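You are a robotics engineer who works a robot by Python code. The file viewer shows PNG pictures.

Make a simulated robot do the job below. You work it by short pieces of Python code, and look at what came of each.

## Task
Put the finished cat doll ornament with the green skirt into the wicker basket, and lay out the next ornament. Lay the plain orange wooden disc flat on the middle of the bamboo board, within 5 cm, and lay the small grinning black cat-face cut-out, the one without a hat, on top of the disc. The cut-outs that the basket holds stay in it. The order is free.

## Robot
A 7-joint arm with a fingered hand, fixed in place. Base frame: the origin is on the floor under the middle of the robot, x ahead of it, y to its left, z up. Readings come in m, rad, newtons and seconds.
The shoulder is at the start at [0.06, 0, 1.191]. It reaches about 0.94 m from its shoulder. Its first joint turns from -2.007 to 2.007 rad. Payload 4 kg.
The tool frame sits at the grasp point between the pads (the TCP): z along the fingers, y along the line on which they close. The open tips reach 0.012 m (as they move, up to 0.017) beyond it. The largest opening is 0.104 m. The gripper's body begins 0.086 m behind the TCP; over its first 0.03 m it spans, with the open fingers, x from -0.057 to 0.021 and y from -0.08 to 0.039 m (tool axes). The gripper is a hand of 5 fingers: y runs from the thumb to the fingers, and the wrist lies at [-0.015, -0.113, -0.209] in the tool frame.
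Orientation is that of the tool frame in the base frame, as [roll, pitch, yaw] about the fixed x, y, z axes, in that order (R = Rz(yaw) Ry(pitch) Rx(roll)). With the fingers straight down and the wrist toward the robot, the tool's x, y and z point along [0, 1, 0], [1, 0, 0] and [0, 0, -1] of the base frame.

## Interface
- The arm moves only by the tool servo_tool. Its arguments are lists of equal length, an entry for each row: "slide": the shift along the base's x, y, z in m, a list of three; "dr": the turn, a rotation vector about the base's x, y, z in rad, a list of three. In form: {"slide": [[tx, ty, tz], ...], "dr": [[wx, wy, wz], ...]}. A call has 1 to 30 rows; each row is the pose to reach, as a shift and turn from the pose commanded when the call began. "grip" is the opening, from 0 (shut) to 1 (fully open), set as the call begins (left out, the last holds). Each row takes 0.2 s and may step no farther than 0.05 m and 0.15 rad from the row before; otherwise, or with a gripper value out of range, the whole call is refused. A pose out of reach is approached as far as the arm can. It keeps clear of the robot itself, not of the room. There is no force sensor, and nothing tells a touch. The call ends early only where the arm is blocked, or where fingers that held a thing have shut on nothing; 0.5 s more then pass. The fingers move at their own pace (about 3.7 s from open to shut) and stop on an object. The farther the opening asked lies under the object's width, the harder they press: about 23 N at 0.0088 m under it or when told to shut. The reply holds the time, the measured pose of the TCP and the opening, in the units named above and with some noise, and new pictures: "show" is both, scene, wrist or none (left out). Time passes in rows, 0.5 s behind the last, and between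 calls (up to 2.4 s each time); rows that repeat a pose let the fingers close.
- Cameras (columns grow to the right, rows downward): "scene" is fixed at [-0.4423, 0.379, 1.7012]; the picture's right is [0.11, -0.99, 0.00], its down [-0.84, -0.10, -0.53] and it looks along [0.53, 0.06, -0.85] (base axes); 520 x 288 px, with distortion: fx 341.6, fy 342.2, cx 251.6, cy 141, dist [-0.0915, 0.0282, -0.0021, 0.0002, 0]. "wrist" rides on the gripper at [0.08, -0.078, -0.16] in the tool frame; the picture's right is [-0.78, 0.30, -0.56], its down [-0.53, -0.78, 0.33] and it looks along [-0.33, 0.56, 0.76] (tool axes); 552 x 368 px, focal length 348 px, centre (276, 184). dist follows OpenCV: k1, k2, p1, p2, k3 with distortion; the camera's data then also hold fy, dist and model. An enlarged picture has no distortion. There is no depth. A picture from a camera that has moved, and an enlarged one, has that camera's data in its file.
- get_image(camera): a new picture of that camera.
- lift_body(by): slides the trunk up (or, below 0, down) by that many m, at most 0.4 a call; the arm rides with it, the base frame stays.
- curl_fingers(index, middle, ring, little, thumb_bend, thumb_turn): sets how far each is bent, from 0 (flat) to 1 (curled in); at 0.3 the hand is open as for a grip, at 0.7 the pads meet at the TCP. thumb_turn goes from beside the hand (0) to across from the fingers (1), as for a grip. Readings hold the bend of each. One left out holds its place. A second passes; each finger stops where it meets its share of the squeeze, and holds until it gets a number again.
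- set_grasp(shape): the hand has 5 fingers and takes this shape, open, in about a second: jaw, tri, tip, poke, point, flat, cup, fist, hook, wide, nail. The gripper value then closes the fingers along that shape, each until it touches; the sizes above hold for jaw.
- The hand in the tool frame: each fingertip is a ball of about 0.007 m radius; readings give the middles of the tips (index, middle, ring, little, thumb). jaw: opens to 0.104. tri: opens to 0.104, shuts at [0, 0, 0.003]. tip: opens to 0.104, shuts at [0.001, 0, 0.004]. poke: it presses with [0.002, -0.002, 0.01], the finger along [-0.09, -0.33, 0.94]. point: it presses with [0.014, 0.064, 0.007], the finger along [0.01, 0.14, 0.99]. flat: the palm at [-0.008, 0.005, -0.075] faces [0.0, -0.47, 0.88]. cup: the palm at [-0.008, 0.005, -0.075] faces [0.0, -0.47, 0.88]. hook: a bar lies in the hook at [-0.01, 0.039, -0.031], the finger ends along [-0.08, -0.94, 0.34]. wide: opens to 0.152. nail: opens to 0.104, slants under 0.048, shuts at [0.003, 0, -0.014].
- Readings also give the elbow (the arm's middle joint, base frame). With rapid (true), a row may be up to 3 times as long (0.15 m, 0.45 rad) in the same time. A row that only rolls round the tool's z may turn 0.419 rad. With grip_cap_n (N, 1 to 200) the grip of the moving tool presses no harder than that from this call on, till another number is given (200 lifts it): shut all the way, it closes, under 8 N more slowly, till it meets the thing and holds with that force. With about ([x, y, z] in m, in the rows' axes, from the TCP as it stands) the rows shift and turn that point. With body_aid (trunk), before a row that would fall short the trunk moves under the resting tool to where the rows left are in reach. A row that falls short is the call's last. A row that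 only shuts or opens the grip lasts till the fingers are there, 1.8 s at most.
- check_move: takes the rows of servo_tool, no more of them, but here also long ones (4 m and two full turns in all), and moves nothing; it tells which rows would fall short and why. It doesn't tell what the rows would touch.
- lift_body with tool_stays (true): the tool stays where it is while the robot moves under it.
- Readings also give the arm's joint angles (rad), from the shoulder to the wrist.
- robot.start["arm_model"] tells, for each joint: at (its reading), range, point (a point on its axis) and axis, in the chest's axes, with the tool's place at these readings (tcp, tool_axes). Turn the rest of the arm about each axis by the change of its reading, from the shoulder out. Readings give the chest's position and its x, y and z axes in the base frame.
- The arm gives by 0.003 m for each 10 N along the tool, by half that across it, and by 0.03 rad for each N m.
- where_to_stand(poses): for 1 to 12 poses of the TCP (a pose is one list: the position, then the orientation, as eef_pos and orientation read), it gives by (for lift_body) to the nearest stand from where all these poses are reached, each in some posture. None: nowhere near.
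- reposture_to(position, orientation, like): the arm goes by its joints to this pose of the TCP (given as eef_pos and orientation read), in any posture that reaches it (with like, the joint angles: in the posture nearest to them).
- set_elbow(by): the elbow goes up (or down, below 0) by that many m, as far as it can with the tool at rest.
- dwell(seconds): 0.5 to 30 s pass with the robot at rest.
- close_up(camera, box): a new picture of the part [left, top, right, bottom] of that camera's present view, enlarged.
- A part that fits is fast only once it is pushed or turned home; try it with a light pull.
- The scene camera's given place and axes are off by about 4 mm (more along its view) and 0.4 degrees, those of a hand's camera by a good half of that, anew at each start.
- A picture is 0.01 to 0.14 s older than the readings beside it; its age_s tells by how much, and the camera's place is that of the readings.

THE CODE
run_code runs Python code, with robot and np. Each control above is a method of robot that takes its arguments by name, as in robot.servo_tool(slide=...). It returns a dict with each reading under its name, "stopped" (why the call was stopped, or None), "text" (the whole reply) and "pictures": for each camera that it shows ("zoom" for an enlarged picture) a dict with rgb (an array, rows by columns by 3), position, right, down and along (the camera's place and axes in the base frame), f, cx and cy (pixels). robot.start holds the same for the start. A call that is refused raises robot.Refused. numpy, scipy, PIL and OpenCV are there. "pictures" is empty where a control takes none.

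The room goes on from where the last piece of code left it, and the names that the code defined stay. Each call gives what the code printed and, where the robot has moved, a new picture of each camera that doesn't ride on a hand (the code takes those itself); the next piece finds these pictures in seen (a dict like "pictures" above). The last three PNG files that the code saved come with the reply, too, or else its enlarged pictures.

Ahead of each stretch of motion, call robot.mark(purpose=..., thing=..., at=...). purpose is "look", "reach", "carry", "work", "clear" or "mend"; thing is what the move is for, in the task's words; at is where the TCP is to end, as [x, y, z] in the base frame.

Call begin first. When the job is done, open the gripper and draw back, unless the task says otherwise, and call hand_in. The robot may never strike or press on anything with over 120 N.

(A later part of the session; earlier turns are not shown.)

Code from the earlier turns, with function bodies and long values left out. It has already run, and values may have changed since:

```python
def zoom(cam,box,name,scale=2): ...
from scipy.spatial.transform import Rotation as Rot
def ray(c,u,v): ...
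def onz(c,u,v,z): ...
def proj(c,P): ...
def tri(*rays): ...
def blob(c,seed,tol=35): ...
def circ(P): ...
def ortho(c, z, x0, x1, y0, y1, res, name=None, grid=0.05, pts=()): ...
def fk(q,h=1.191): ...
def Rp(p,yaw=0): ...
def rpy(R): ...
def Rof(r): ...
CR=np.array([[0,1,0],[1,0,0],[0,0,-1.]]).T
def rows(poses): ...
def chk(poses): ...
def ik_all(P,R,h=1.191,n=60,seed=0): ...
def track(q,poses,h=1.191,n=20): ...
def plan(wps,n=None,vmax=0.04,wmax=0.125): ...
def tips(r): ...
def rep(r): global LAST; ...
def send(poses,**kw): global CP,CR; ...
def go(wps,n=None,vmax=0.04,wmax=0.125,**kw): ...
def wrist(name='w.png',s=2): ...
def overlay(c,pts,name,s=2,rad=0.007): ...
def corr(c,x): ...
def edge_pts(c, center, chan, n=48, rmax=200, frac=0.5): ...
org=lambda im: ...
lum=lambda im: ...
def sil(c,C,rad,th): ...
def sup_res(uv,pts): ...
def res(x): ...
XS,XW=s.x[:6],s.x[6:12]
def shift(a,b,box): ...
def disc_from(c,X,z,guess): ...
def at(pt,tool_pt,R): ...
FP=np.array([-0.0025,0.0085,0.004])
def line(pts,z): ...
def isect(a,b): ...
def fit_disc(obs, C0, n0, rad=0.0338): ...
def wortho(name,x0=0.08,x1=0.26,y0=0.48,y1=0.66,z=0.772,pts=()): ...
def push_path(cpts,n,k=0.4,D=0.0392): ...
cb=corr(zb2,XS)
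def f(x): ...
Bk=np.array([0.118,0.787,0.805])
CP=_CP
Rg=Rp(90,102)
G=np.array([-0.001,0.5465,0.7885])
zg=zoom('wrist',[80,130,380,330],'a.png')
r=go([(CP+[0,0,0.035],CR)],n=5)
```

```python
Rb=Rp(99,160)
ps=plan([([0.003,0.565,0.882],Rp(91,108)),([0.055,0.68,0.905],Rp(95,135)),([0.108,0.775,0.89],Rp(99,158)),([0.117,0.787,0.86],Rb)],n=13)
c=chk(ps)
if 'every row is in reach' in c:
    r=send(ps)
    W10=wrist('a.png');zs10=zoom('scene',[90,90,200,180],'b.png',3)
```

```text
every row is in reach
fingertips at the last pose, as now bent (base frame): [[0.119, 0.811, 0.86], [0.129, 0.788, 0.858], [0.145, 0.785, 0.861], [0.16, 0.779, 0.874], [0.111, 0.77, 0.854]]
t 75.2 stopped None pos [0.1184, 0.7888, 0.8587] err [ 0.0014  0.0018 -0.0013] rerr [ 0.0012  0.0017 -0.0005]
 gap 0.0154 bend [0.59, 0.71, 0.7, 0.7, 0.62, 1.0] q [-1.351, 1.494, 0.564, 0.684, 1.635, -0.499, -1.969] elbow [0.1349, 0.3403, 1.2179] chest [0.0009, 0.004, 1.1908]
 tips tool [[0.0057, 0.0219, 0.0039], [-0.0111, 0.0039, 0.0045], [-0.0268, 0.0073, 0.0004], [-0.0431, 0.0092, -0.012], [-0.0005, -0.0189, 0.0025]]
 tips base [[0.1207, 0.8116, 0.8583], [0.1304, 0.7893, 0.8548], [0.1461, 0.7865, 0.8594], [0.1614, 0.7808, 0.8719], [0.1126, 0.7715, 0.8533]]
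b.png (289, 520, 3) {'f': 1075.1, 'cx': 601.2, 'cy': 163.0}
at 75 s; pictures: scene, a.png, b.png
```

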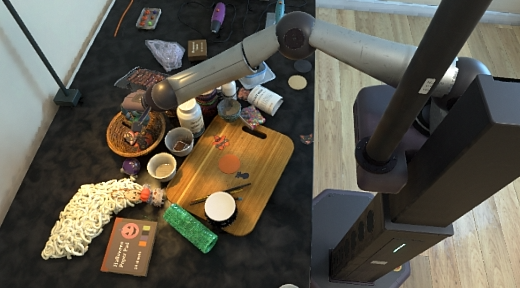

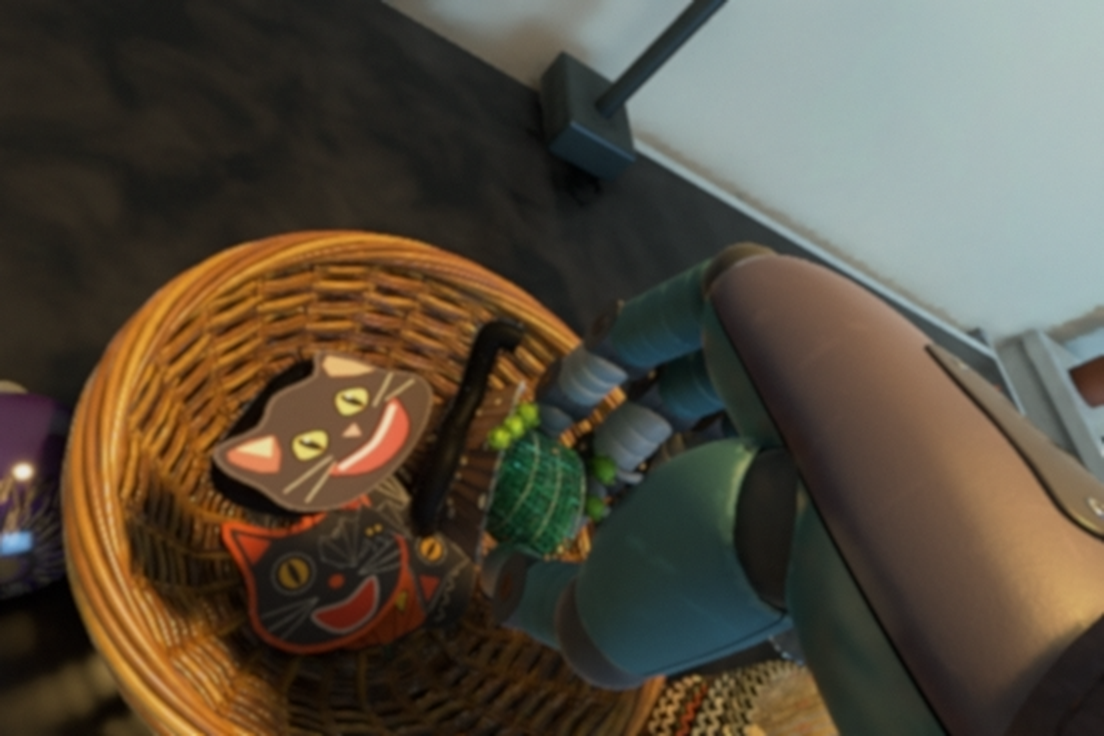

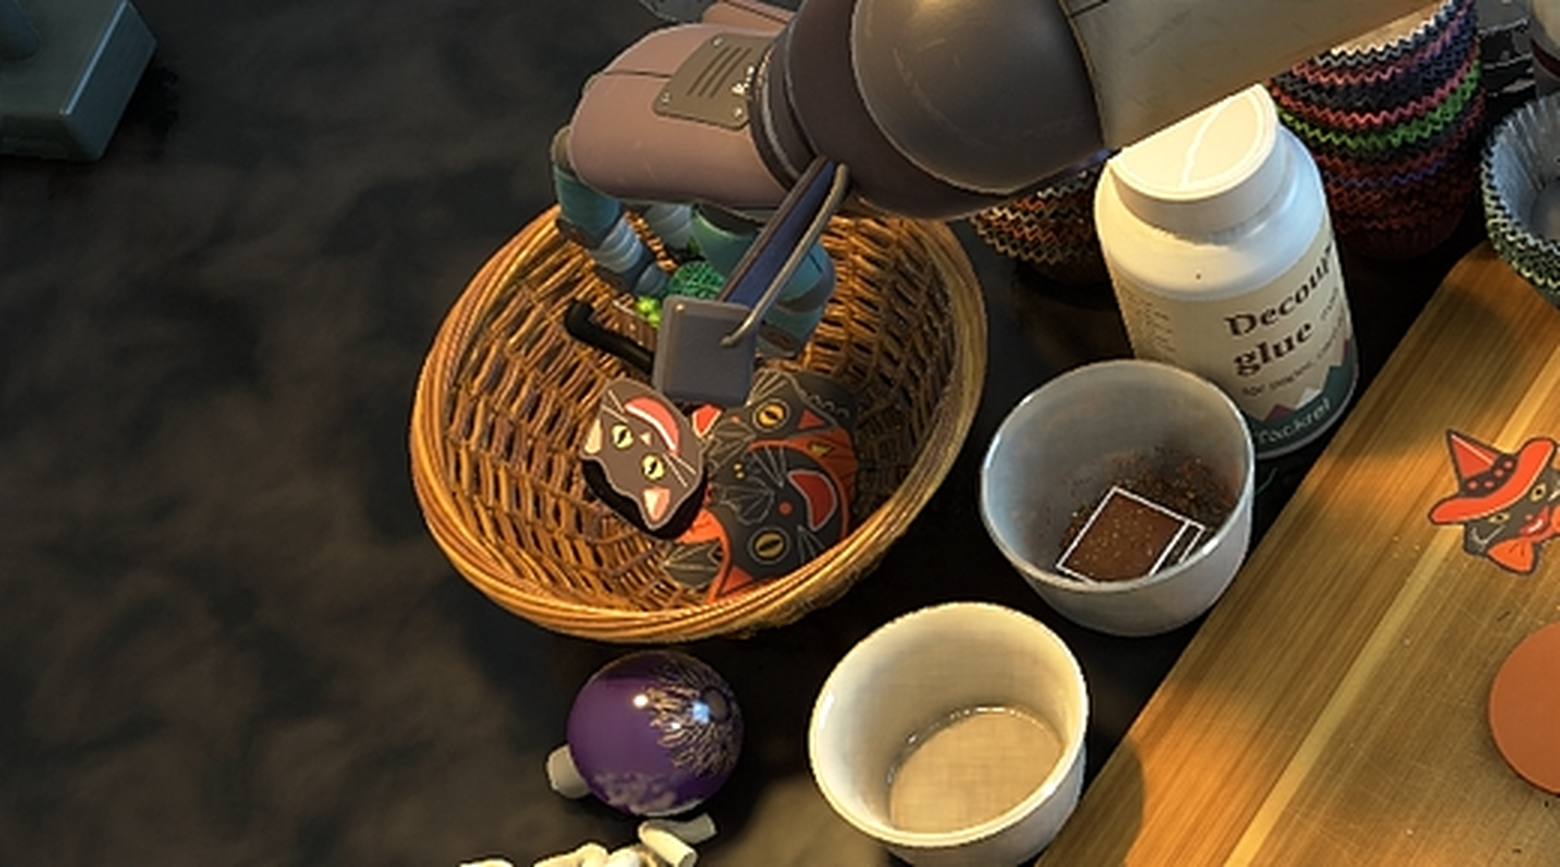

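```python
cs,cw=corr(zs10,XS),corr(W10,XW)
for nm,a,b in [('eye',(768,545),(295,573)),('nose',(786,508),(337,581)),('eye2',(770,413),(431,547)),('bat',(739,470),(373,530)),('doll nose',(645,438),(352,431)),('doll ear',(655,527),(213,455)),('arm',(580,308),(520,335))]:
    print(nm,tri(ray(cs,a[0]/3,a[1]/3),ray(cw,b[0]/2,b[1]/2)))
for z in (0.815,0.825,0.835):
    print(z,circ(np.array([onz(cb,u/3,v/3,z) for u,v in [(418,380),(480,215),(650,85),(810,53),(980,110),(1066,260),(1000,450),(850,575),(680,612),(500,550)]])),circ(np.array([onz(cw,u/2,v/2,z) for u,v in [(62,500),(100,355),(200,260),(330,230),(470,262),(570,330),(100,650),(150,725)]])))
ortho(cw,0.77,0.0,0.22,0.69,0.91,0.00025,'a.png',0.02)
```

```text
eye (array([0.0859, 0.7908, 0.7634]), [0.00031885944262004506, 0.0003188594426200729])
nose (array([0.1012, 0.7893, 0.7629]), [4.8997570018491005e-05, 4.8997570018400454e-05])
eye2 (array([0.1375, 0.8052, 0.7647]), [0.00018282746571706508, 0.00018282746571697441])
bat (array([0.1117, 0.8077, 0.7676]), [7.187665261386409e-05, 7.18766526136122e-05])
doll nose (array([0.0657, 0.7981, 0.8592]), [9.047386379403047e-05, 9.047386379399552e-05])
doll ear (array([0.037 , 0.7876, 0.8545]), [7.72430974027936e-05, 7.724309740243977e-05])
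arm (array([0.0924, 0.8166, 0.8912]), [0.0014594027730099558, 0.0014594027730099209])
0.815 (array([0.1171, 0.8086]), np.float64(0.09667328116218549)) (array([0.1149, 0.8093]), np.float64(0.10248557381432669))
0.825 (array([0.1108, 0.8037]), np.float64(0.09558406960456792)) (array([0.1094, 0.8046]), np.float64(0.09712457169755165))
0.835 (array([0.1045, 0.7989]), np.float64(0.09449485804695662)) (array([0.1039, 0.8   ]), np.float64(0.0917635695807691))
at 75 s; pictures: a.png
```

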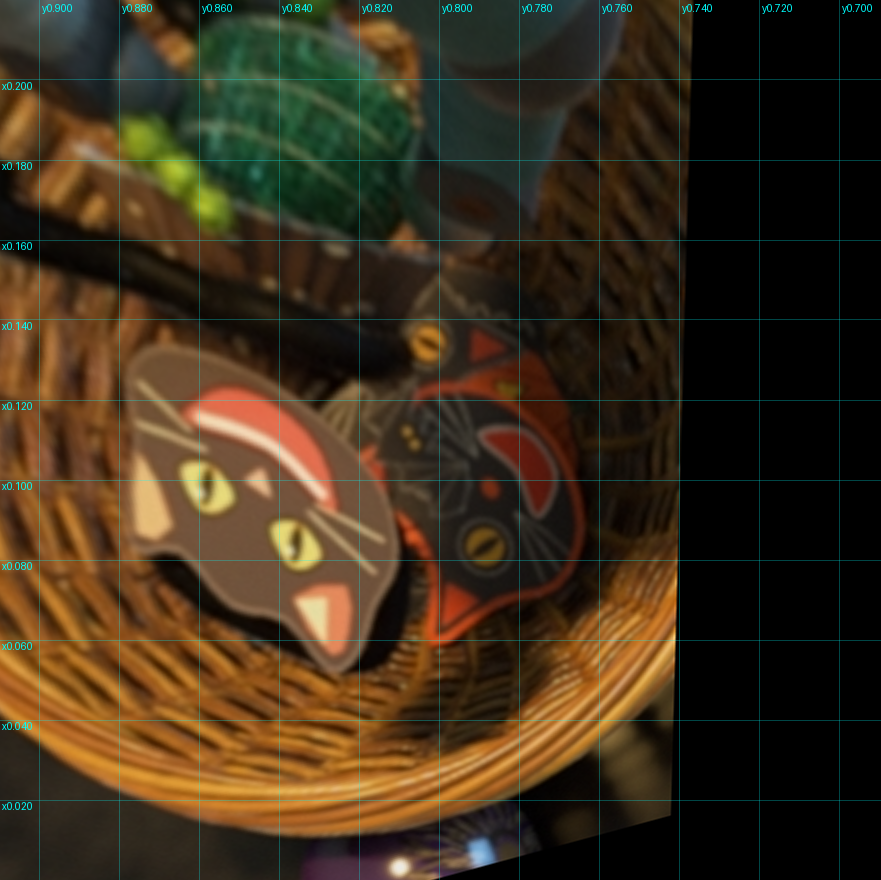

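```python
Rb2=Rb@Rot.from_euler('y',4,degrees=True).as_matrix();print(Rb2[:,0])
ps=plan([([0.1225,0.7915,0.796],Rb2)],n=7)
c=chk(ps)
if 'every row is in reach' in c and Rb2[2,0]>0:
    robot.mark(purpose='carry',thing='cat doll ornament with the green skirt',at=[0.1225,0.7915,0.796])
    r=send(ps)
    W11=wrist('a.png');zs11=zoom('scene',[90,90,200,180],'b.png',3)
```

```text
[-0.9411  0.3309  0.0689]
every row is in reach
fingertips at the last pose, as now bent (base frame): [[0.124, 0.815, 0.796], [0.134, 0.793, 0.792], [0.15, 0.79, 0.796], [0.166, 0.784, 0.807], [0.117, 0.775, 0.79]]
t 77.8 stopped None pos [0.1238, 0.7925, 0.7965] err [0.0013 0.001  0.0005] rerr [-0.0037 -0.0018 -0.0033]
 gap 0.0154 bend [0.59, 0.71, 0.7, 0.7, 0.62, 1.0] q [-1.354, 1.665, 0.606, 0.524, 1.648, -0.401, -2.025] elbow [0.1346, 0.3408, 1.1558] chest [0.0009, 0.004, 1.1908]
 tips tool [[0.0057, 0.0219, 0.0039], [-0.011, 0.004, 0.0031], [-0.0268, 0.0073, 0.0004], [-0.0431, 0.0092, -0.012], [-0.0005, -0.0189, 0.0025]]
 tips base [[0.1259, 0.8154, 0.7964], [0.1355, 0.7931, 0.7933], [0.1515, 0.7904, 0.7955], [0.1676, 0.7846, 0.8069], [0.1178, 0.7752, 0.7911]]
b.png (289, 520, 3) {'f': 1075.1, 'cx': 601.2, 'cy': 163.0}
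at 78 s; pictures: scene, a.png, b.png
```

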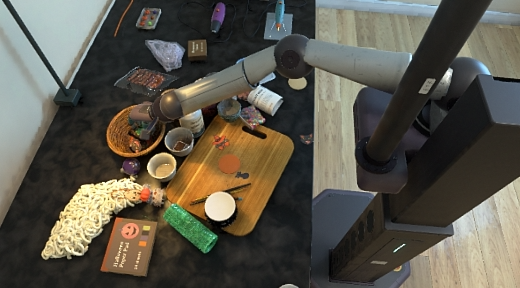

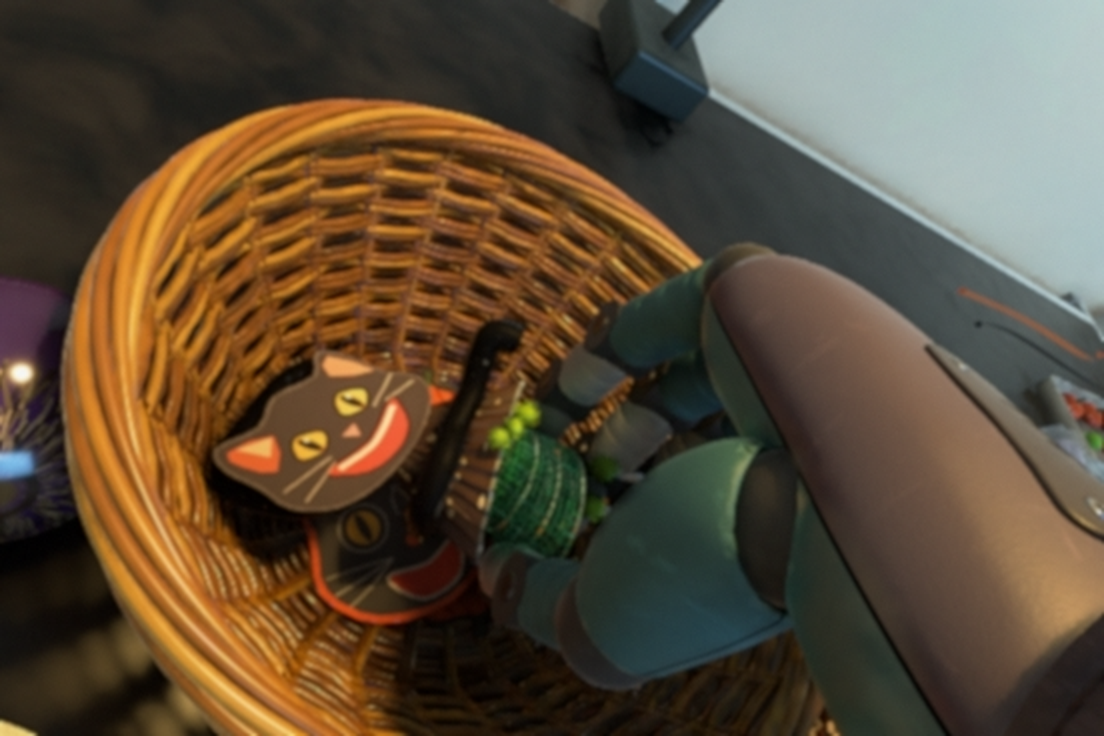

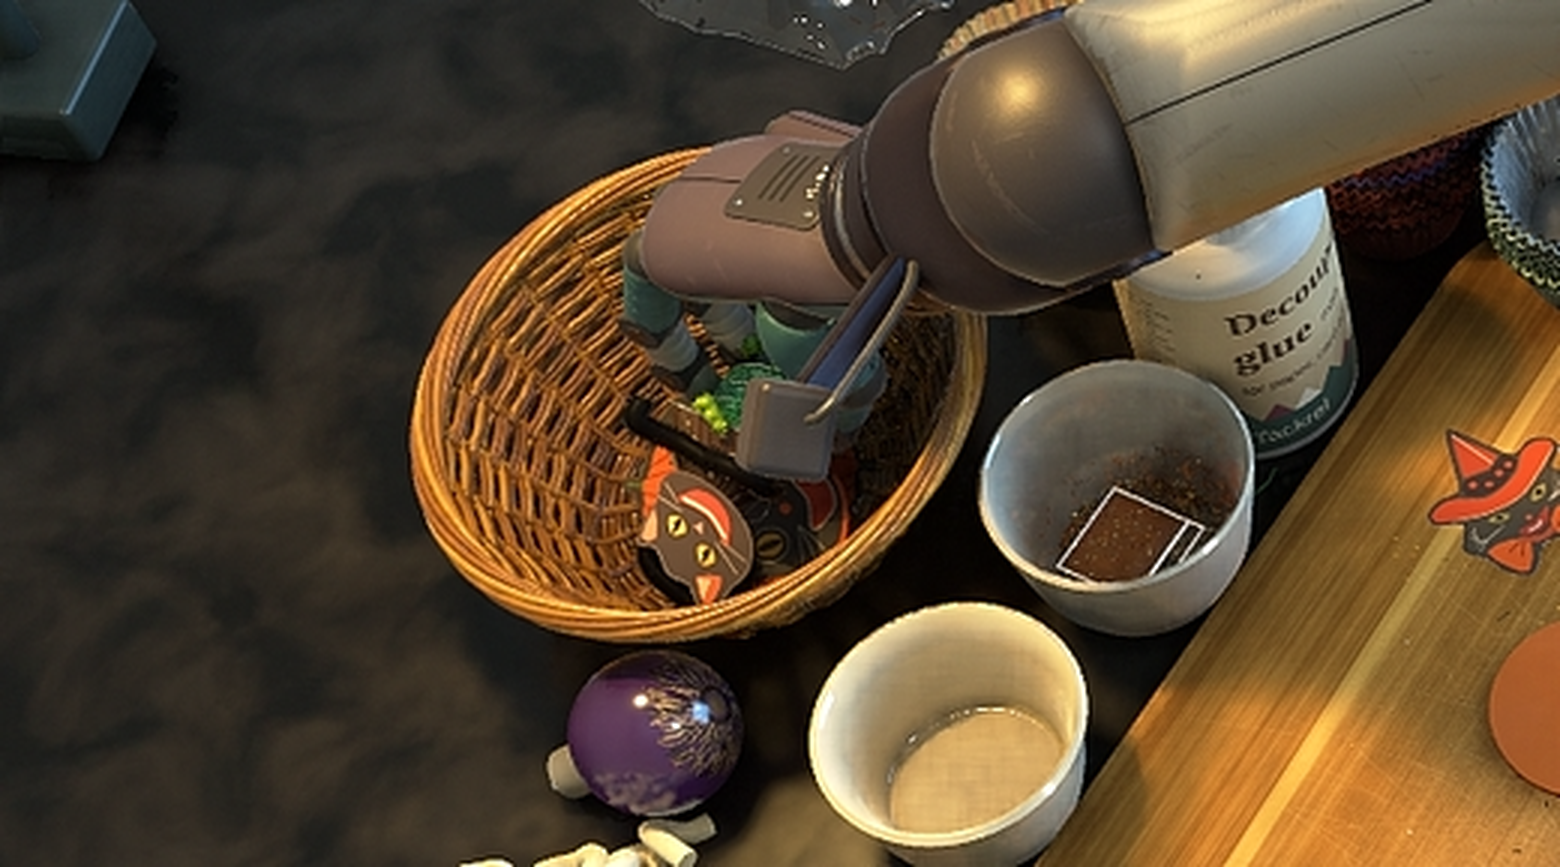

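```python
r=go([(CP+[-0.001,0,-0.006],CR)],n=2)
robot.mark(purpose='clear',thing='cat doll ornament with the green skirt',at=[0.112,0.775,0.88])
r=send([(CP,CR)],grip=0.47,grip_cap_n=200)
W11=wrist('a.png');zs11=zoom('scene',[90,90,200,180],'b.png',3)
```

```text
t 78.9 stopped None pos [0.121, 0.7933, 0.7907] err [-0.0005  0.0018  0.0007] rerr [-0.0024 -0.0012 -0.0023]
 gap 0.0127 bend [0.6, 0.71, 0.7, 0.7, 0.63, 1.0] q [-1.363, 1.686, 0.616, 0.496, 1.653, -0.401, -2.042] elbow [0.1307, 0.3403, 1.1481] chest [0.001, 0.004, 1.1908]
 tips tool [[0.0057, 0.0203, 0.0036], [-0.0101, 0.0017, 0.0029], [-0.0268, 0.0073, 0.0004], [-0.0431, 0.0092, -0.012], [0.0011, -0.0171, 0.0029]]
 tips base [[0.1225, 0.8146, 0.7907], [0.131, 0.792, 0.7874], [0.1487, 0.7912, 0.7896], [0.1648, 0.7855, 0.8011], [0.1141, 0.7783, 0.7853]]
t 80.2 stopped None pos [0.1211, 0.7934, 0.7907] err [-0.0004  0.0019  0.0007] rerr [-0.0025 -0.0044 -0.0054]
 gap 0.048 bend [0.51, 0.51, 0.51, 0.52, 0.51, 1.0] q [-1.363, 1.686, 0.614, 0.496, 1.653, -0.401, -2.042] elbow [0.1307, 0.3403, 1.1481] chest [0.0009, 0.004, 1.1908]
 tips tool [[0.0057, 0.0325, 0.004], [-0.0103, 0.0307, 0.0039], [-0.0268, 0.0315, -0.0003], [-0.0419, 0.0341, -0.0122], [-0.0004, -0.0331, 0.003]]
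 tips base [[0.1268, 0.8261, 0.7922], [0.1413, 0.819, 0.791], [0.1571, 0.8135, 0.7942], [0.1722, 0.8089, 0.8054], [0.1101, 0.7631, 0.7826]]
b.png (289, 520, 3) {'f': 1075.1, 'cx': 601.2, 'cy': 163.0}
at 80 s; pictures: scene, a.png, b.png
```

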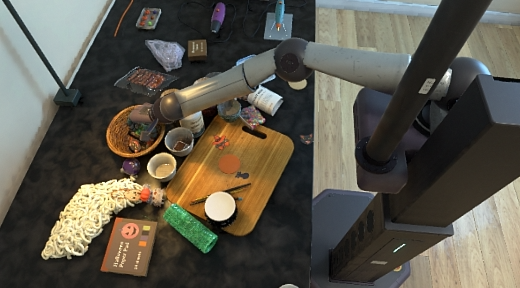

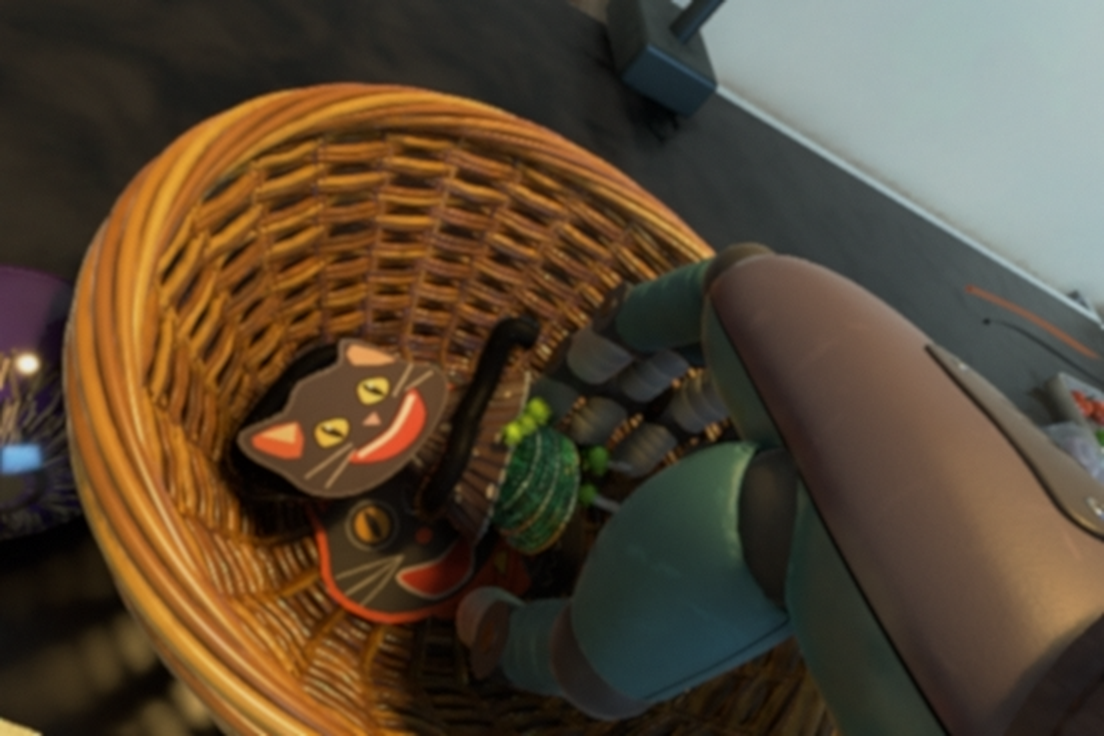

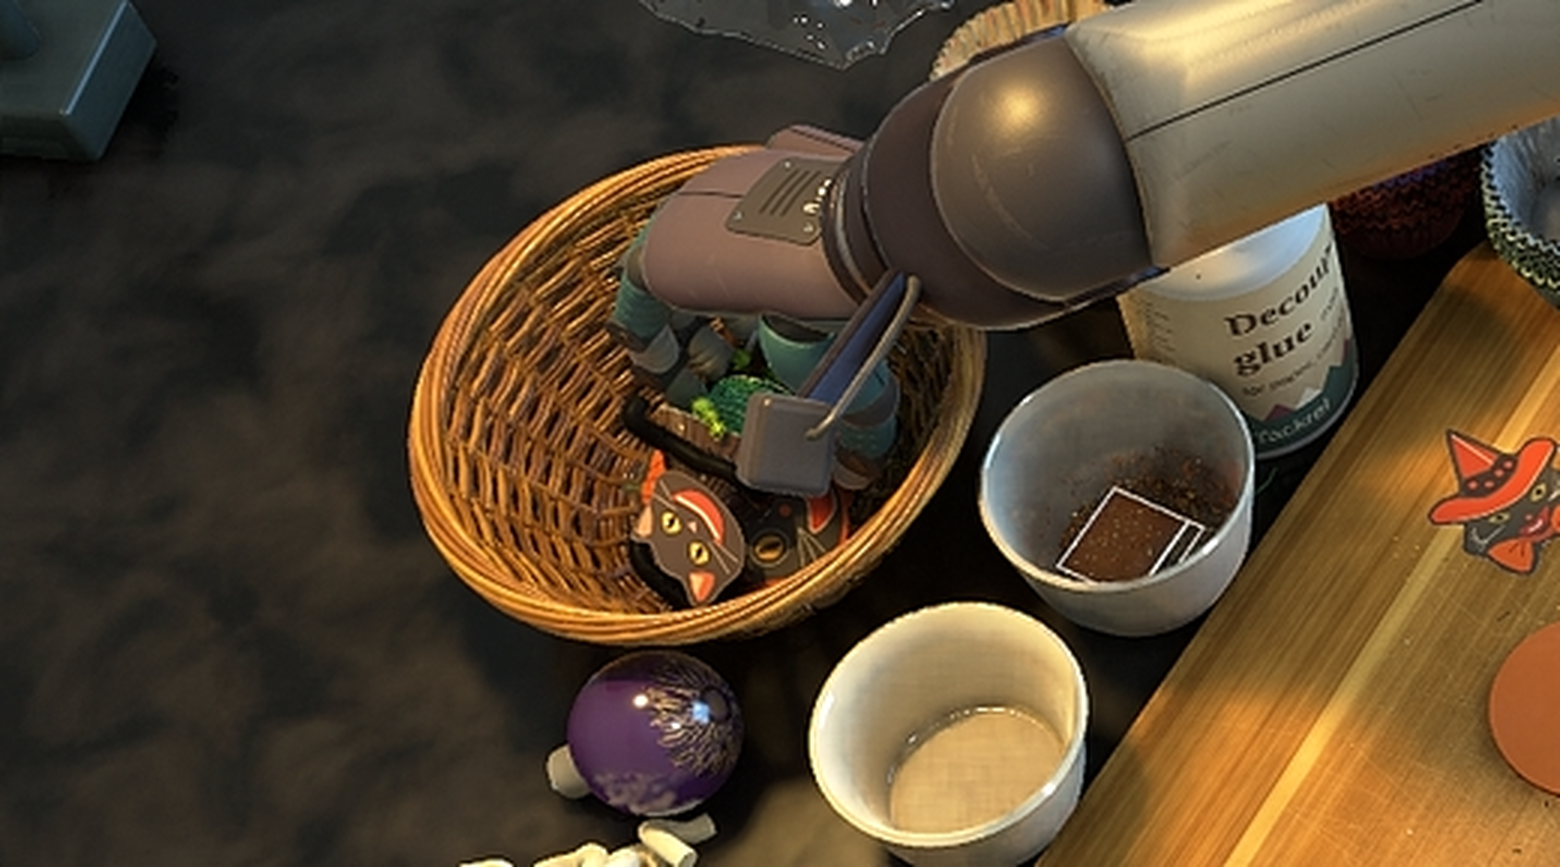

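```python
robot.mark(purpose='clear',thing='cat doll ornament with the green skirt',at=(CP+[0,0,0.14]).tolist())
r=robot.lift_body(by=0.14);CP=CP+[0,0,0.14];rep(r)
zs11=zoom('scene',[90,90,200,180],'b.png',2)
zf=zoom('scene',[294,128,320,150],'c.png',2);cf=corr(zf,XS)
ortho(cf,0.7604,0.14,0.22,0.21,0.31,0.0001,'a.png',0.01)
TH3=np.array([-0.0003,-0.0445,0.003])
path=[([0.075,0.65,0.935],Rp(88,125)),([0.10,0.45,0.90],Rp(68,60)),at([0.179,0.289,0.81],TH3,Rp(45)),at([0.179,0.289,0.766],TH3,Rp(45)),at([0.179,0.25,0.766],TH3,Rp(45)),at([0.18,0.232,0.762],FP,Rp(15)),([0.17,0.28,0.80],Rp(15)),([0.065,0.47,0.81],Rp(30)),([0.065,0.47,0.795],Rp(45))]
chk(path);q=track(r['joint angles'],path,h=1.331)
```

```text
t 82.8 stopped None pos [0.1209, 0.7929, 0.9313] err [-0.0006  0.0014  0.0013] rerr [-0.0027 -0.0022 -0.0023]
 gap 0.0481 bend [0.51, 0.51, 0.51, 0.52, 0.52, 1.0] q [-1.368, 1.681, 0.581, 0.496, 1.691, -0.393, -2.047] elbow [0.132, 0.3426, 1.2913] chest [-0.0002, 0.0039, 1.33]
 tips tool [[0.0057, 0.0325, 0.004], [-0.0103, 0.0307, 0.0039], [-0.0268, 0.0315, -0.0003], [-0.0419, 0.0341, -0.0122], [0.0001, -0.0322, 0.0034]]
 tips base [[0.1265, 0.8256, 0.9328], [0.141, 0.8186, 0.9315], [0.1568, 0.8131, 0.9347], [0.172, 0.8085, 0.9458], [0.1098, 0.7636, 0.923]]
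b.png (289, 520, 3) {'f': 1075.1, 'cx': 601.2, 'cy': 163.0}
c.png (289, 520, 3) {'f': 4482.5, 'cx': -468.7, 'cy': 169.9}
every row is in reach
fingertips at the last pose, as now bent (base frame): [[0.071, 0.451, 0.77], [0.054, 0.452, 0.771], [0.038, 0.448, 0.773], [0.023, 0.438, 0.78], [0.065, 0.496, 0.816]]
[0.075 0.65  0.935] q [-1.46  1.41  0.43  1.03  1.71 -0.87 -1.21] elbow [0.1  0.34 1.39] wrist [-0.    0.58  1.15] err 0.0000
[0.1  0.45 0.9 ] q [-1.2   1.27  0.46  1.59  2.03 -0.79 -0.26] elbow [0.18 0.31 1.44] wrist [0.07 0.45 1.14] err 0.0000
[0.179 0.255 0.781] q [-0.47  1.69  0.38  1.97  0.44 -0.63  1.62] elbow [0.37 0.16 1.29] wrist [0.16 0.19 1.01] err 0.0000
[0.179 0.255 0.737] q [-0.48  1.8   0.36  1.84  0.4  -0.6   1.61] elbow [0.36 0.16 1.25] wrist [0.16 0.19 0.96] err 0.0000
[0.179 0.216 0.737] q [-0.37  1.83  0.31  1.89  0.27 -0.65  1.63] elbow [0.38 0.12 1.24] wrist [0.16 0.15 0.96] err 0.0000
[0.182 0.23  0.771] q [ 0.25  2.    0.25  1.87 -0.71 -0.63  1.8 ] elbow [ 0.37 -0.08  1.19] wrist [0.17 0.06 0.94] err 0.0000
[0.17 0.28 0.8 ] q [ 0.09  1.97  0.36  1.94 -0.49 -0.71  1.72] elbow [ 0.38 -0.03  1.19] wrist [0.15 0.11 0.96] err 0.0000
[0.065 0.47  0.81 ] q [-0.71  1.93  0.88  1.67  0.58 -0.84  1.4 ] elbow [0.31 0.21 1.21] wrist [0.05 0.35 1.01] err 0.0000
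[0.065 0.47  0.795] q [-0.84  1.86  0.91  1.52  1.1  -0.86  1.09] elbow [0.28 0.25 1.23] wrist [0.05 0.4  1.02] err 0.0000
at 83 s; pictures: scene, b.png, c.png, a.png
```

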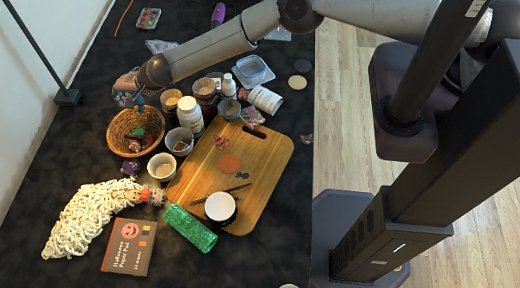

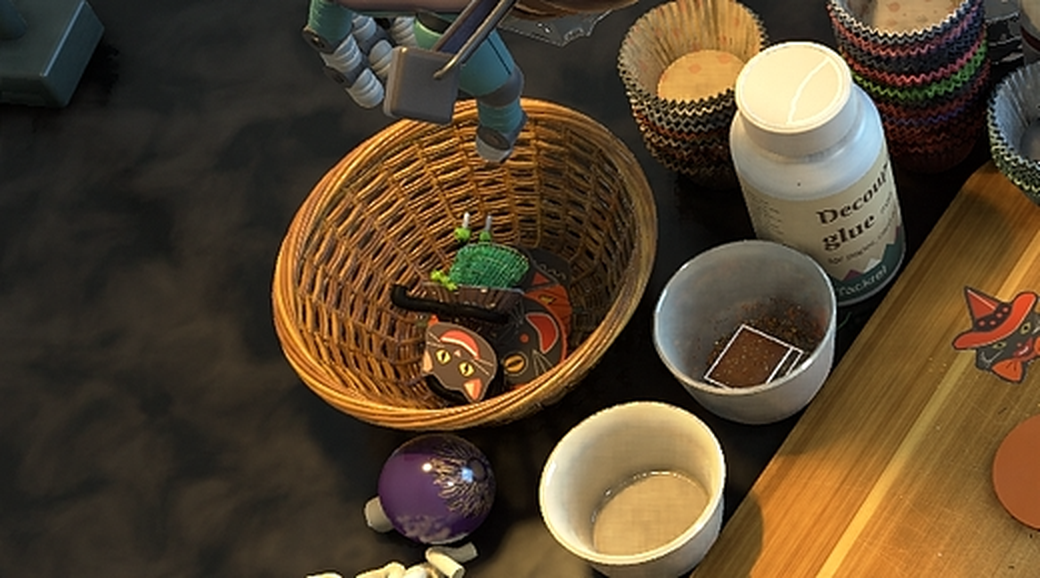

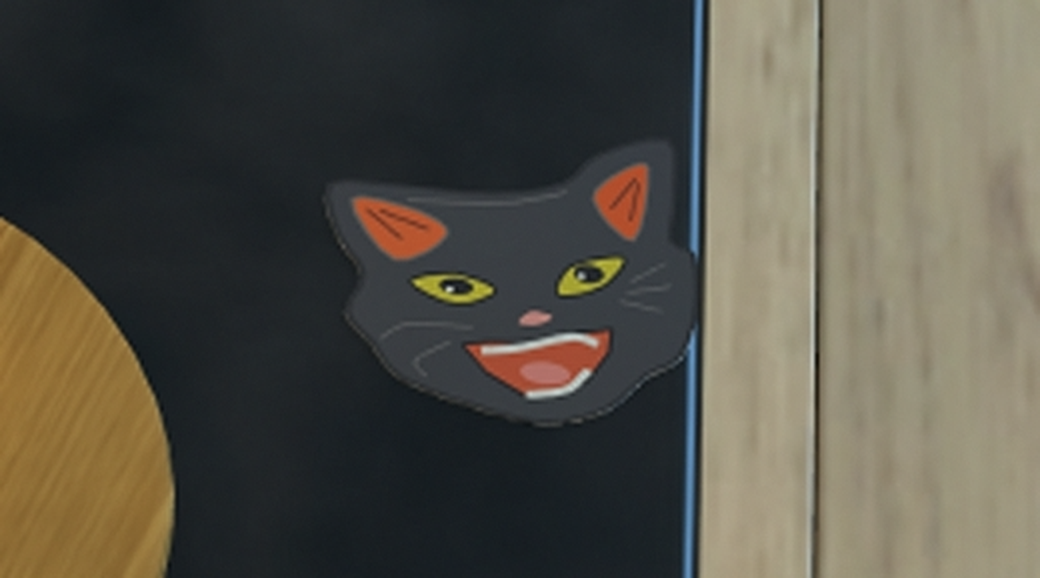

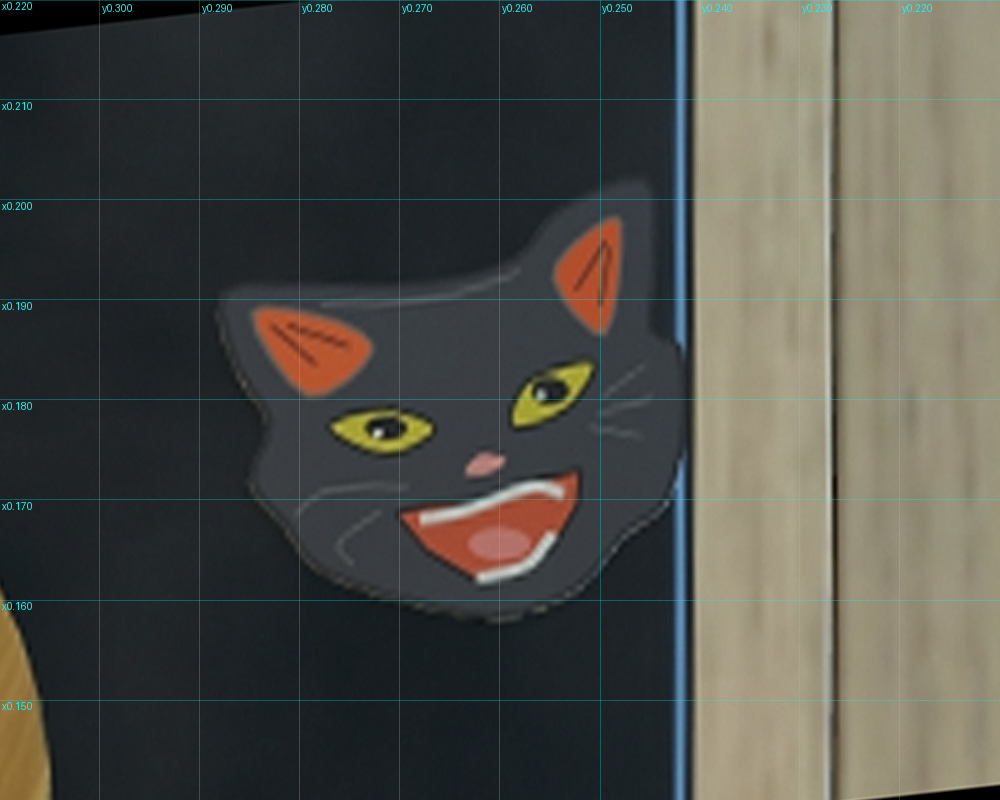

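```python
TH3=np.array([-0.0002,-0.0472,0.003])
ps=plan([([0.075,0.65,0.935],Rp(88,125)),([0.105,0.44,0.90],Rp(67,62)),at([0.175,0.298,0.868],TH3,Rp(47,6)),at([0.1785,0.2905,0.83],TH3,Rp(45)),at([0.1785,0.2905,0.779],TH3,Rp(45))],n=27,wmax=0.14)
print(len(ps))
for P,R in ps[-9:]: print(P,P+R@[-0.011,0.046,0.004])
c=chk(ps)
if 'every row is in reach' in c and len(ps)<=30:
    robot.mark(purpose='reach',thing='small grinning black cat-face cut-out',at=at([0.1785,0.2905,0.766],TH3,Rp(45))[0].tolist())
    r=send(ps,grip=0.75)
    zf1=zoom('scene',[284,118,334,160],'b.png');overlay(corr(zf1,XS),tips(r),'b.png',3)
    W12=wrist('a.png');tc0=zoom('wrist',[190,288,310,368],'c.png')
```

```text
27
[0.1431 0.3443 0.881 ] [0.1557 0.3082 0.8528]
[0.1554 0.3194 0.8743] [0.1628 0.2832 0.8444]
[0.1663 0.2971 0.8661] [0.1687 0.2616 0.8346]
[0.1744 0.2785 0.8559] [0.1722 0.2443 0.823 ]
[0.1787 0.265  0.8432] [0.1723 0.2325 0.8092]
[0.1788 0.2565 0.8171] [0.1686 0.2262 0.782 ]
[0.1787 0.255  0.7787] [0.1677 0.2253 0.7433]
[0.1787 0.255  0.7562] [0.1677 0.2253 0.7209]
[0.1787 0.255  0.7477] [0.1677 0.2253 0.7124]
every row is in reach
fingertips at the last pose, as now bent (base frame): [[0.184, 0.236, 0.723], [0.167, 0.237, 0.723], [0.151, 0.233, 0.725], [0.136, 0.223, 0.733], [0.178, 0.281, 0.769]]
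t 89.7 stopped None pos [0.1784, 0.2554, 0.7474] err [-0.0003  0.0004 -0.0003] rerr [-0.0008  0.003  -0.001 ]
 gap 0.0784 bend [0.4, 0.4, 0.4, 0.43, 0.39, 0.99] q [-1.578, 1.742, -0.321, 1.881, 2.653, 0.698, 0.497] elbow [0.057, 0.3446, 1.2708] chest [0.0003, 0.0016, 1.33]
 tips tool [[0.0054, 0.046, 0.004], [-0.011, 0.0452, 0.0041], [-0.0279, 0.0454, 0.0001], [-0.0419, 0.0439, -0.0124], [-0.0005, -0.0477, 0.0017]]
 tips base [[0.1837, 0.2257, 0.7121], [0.1673, 0.2263, 0.7126], [0.1504, 0.2234, 0.7153], [0.1364, 0.2156, 0.7253], [0.178, 0.2904, 0.7799]]
b.png (289, 520, 3) {'f': 2345.3, 'cx': -135.6, 'cy': 157.7}
c.png (368, 552, 3) {'f': 1598.4, 'cx': 395.6, 'cy': -478.4}
at 90 s; pictures: scene, b.png, a.png, c.png
```

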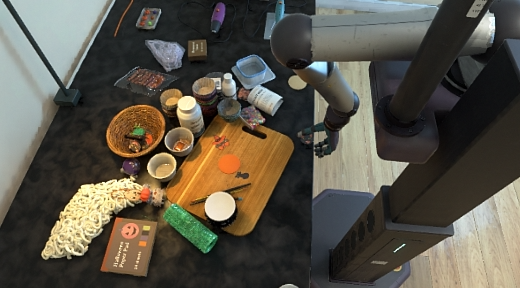

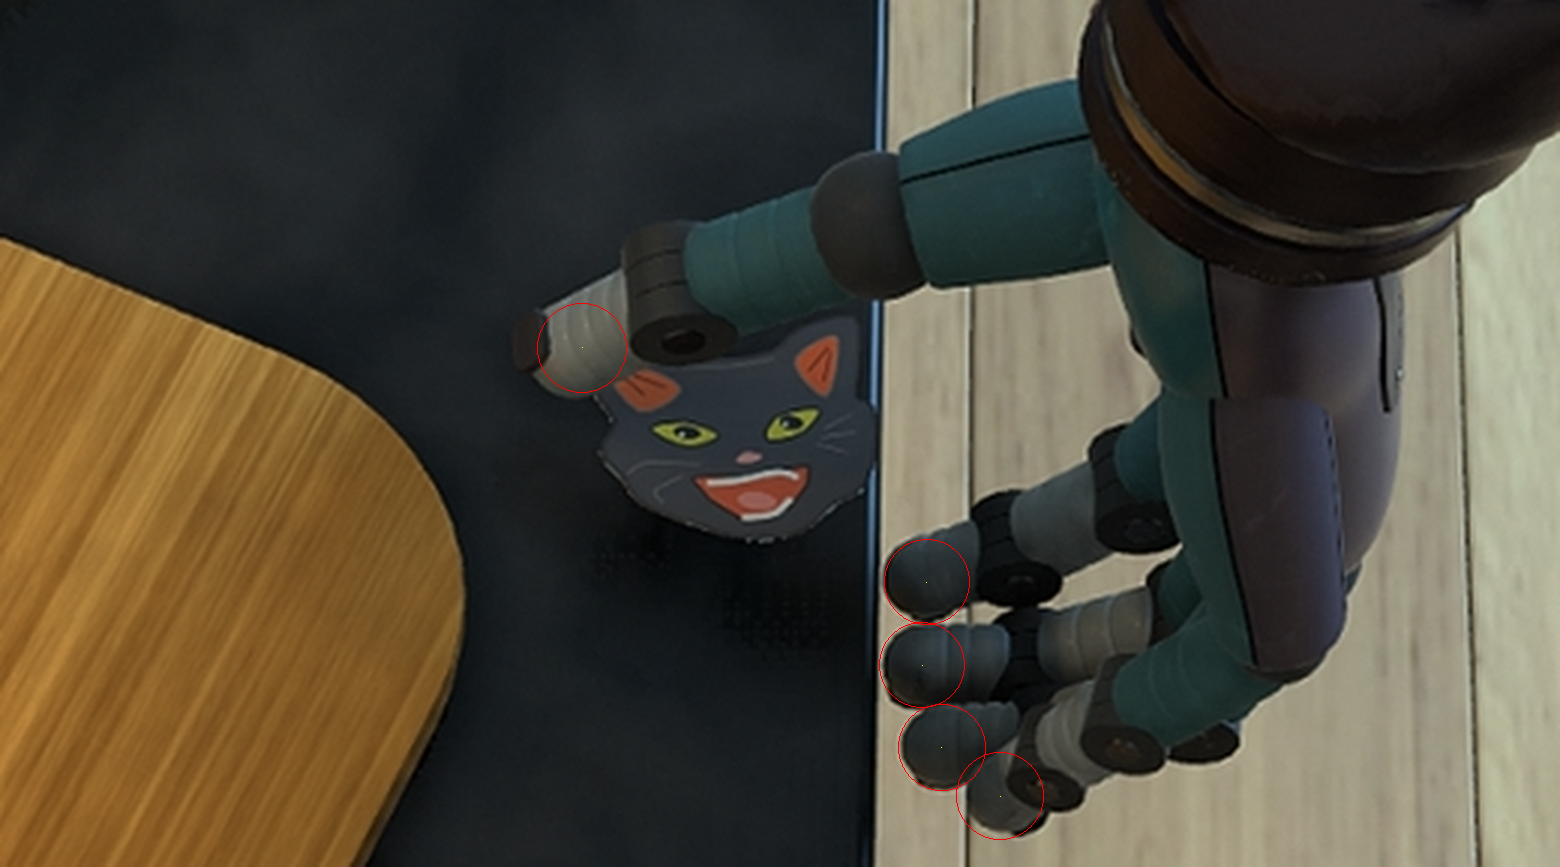

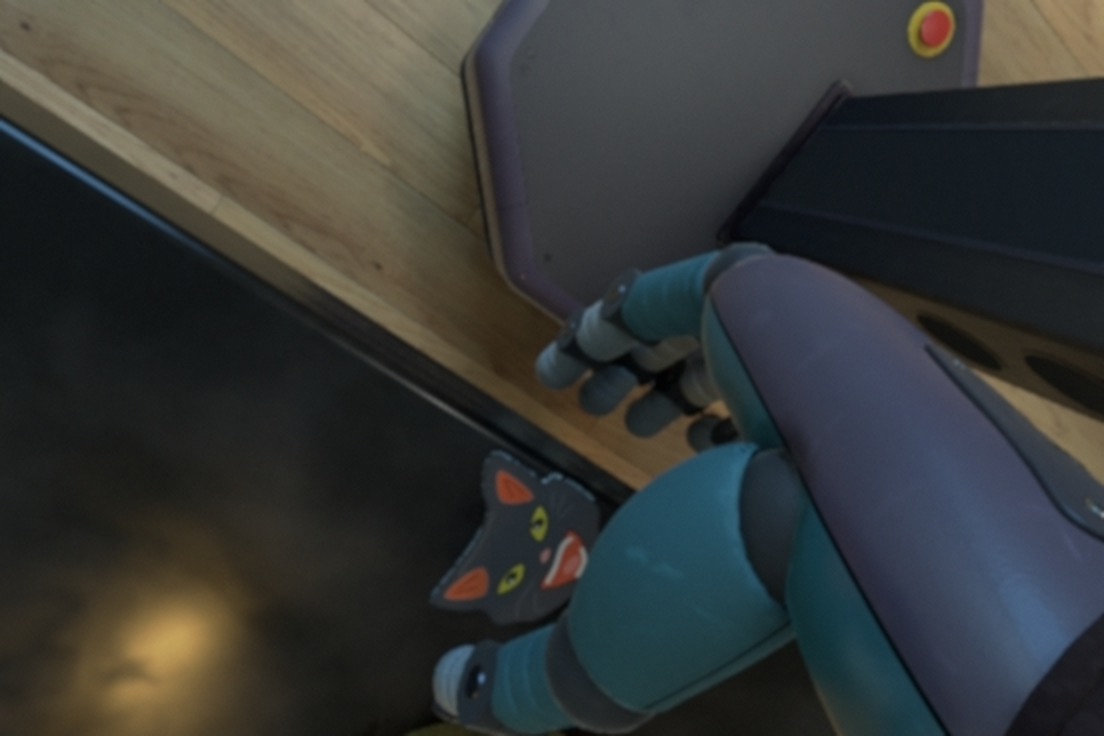

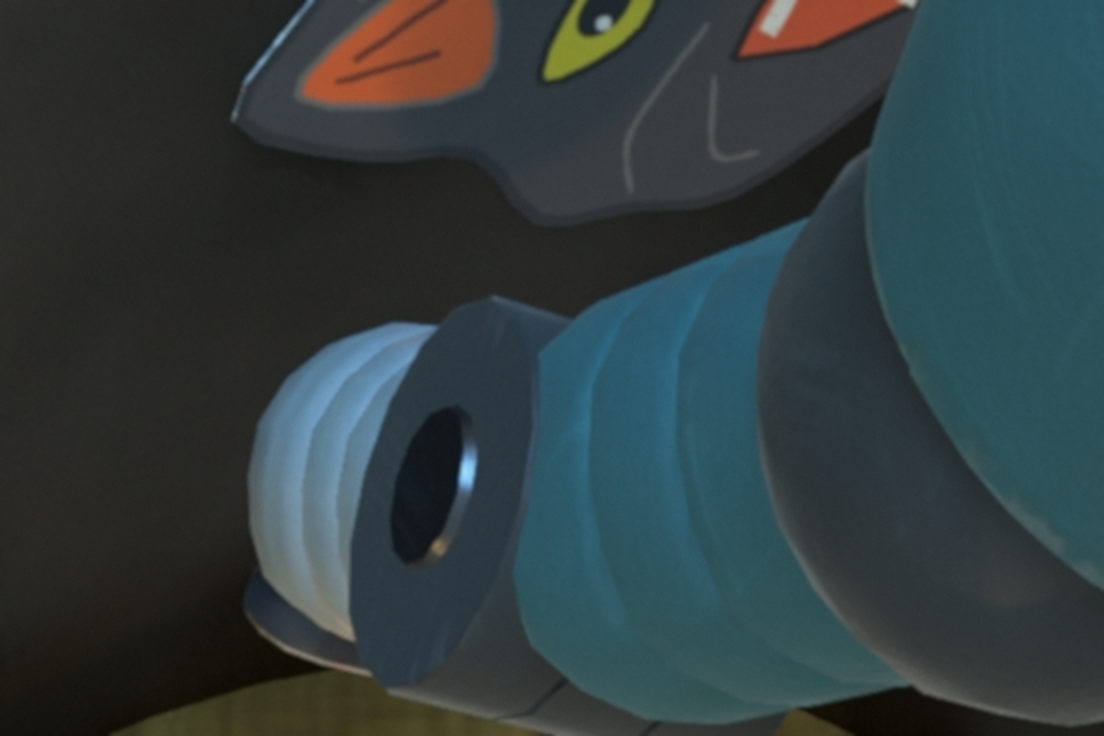

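```python
zw=zoom('wrist',[200,215,320,320],'a.png');cw=corr(zw,XW);ortho(cw,0.7604,0.14,0.22,0.21,0.31,0.0001,'b.png',0.01)
c12=corr(W12,XW)
for a,b in [((535,318),(545,555)),((458,287),(511,579)),((588,275),(540,524))]:print(tri(ray(cf,a[0]/2,a[1]/2),ray(c12,b[0]/2,b[1]/2)))
path=[at([0.179,0.289,0.766],TH3,Rp(45)),at([0.179,0.27,0.766],TH3,Rp(45)),at([0.18,0.232,0.760],FP,Rp(12)),([0.17,0.28,0.80],Rp(15)),([0.065,0.47,0.81],Rp(30)),([0.065,0.47,0.795],Rp(45))]
chk(path);q=track(r['joint angles'],path,h=1.331)
```

```text
a.png (368, 552, 3) {'f': 1217.9, 'cx': 332.1, 'cy': -108.6}
(array([0.1728, 0.2618, 0.7617]), [0.00020652387409682946, 0.00020652387409678428])
(array([0.1762, 0.2717, 0.762 ]), [0.0004512874089351475, 0.000451287408935115])
(array([0.1796, 0.2553, 0.762 ]), [4.252619510504081e-05, 4.25261951049021e-05])
would fall short: row 5, 6 (row 5: joint 5 at its end (1 is at the shoulder); short by 0.161 m and 0.192 rad; another posture of the arm reaches the last pose; with body_aid the robot looks for a place from which the rows are in reach)
fingertips at the last pose, as now bent (base frame): [[0.071, 0.441, 0.76], [0.054, 0.441, 0.76], [0.038, 0.438, 0.763], [0.023, 0.431, 0.773], [0.065, 0.506, 0.826]]
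[0.179 0.254 0.735] q [-1.58  1.78 -0.32  1.84  2.67  0.69  0.5 ] elbow [0.06 0.34 1.26] wrist [0.16 0.19 0.96] err 0.0000
[0.179 0.235 0.735] q [-1.58  1.81 -0.32  1.86  2.69  0.74  0.47] elbow [0.06 0.34 1.25] wrist [0.16 0.17 0.96] err 0.0000
[0.182 0.23  0.769] q [-1.29  2.05 -0.27  1.84  2.86  1.51  0.06] elbow [0.15 0.3  1.17] wrist [0.17 0.05 0.92] err 0.0001
[0.17 0.28 0.8 ] q [-1.33  1.85 -0.2   1.95  2.86  1.34  0.04] elbow [0.14 0.33 1.24] wrist [0.15 0.11 0.96] err 0.0006
[0.065 0.47  0.81 ] q [-1.85  1.51 -0.24  1.67  2.84  0.44  0.6 ] elbow [-0.04  0.34  1.35] wrist [0.05 0.35 1.01] err 0.0000
[0.065 0.47  0.795] q [-1.59  1.46  0.01  1.52  2.58 -0.02  0.58] elbow [0.05 0.35 1.37] wrist [0.05 0.4  1.02] err 0.0000
at 90 s; pictures: scene, a.png, b.png
```

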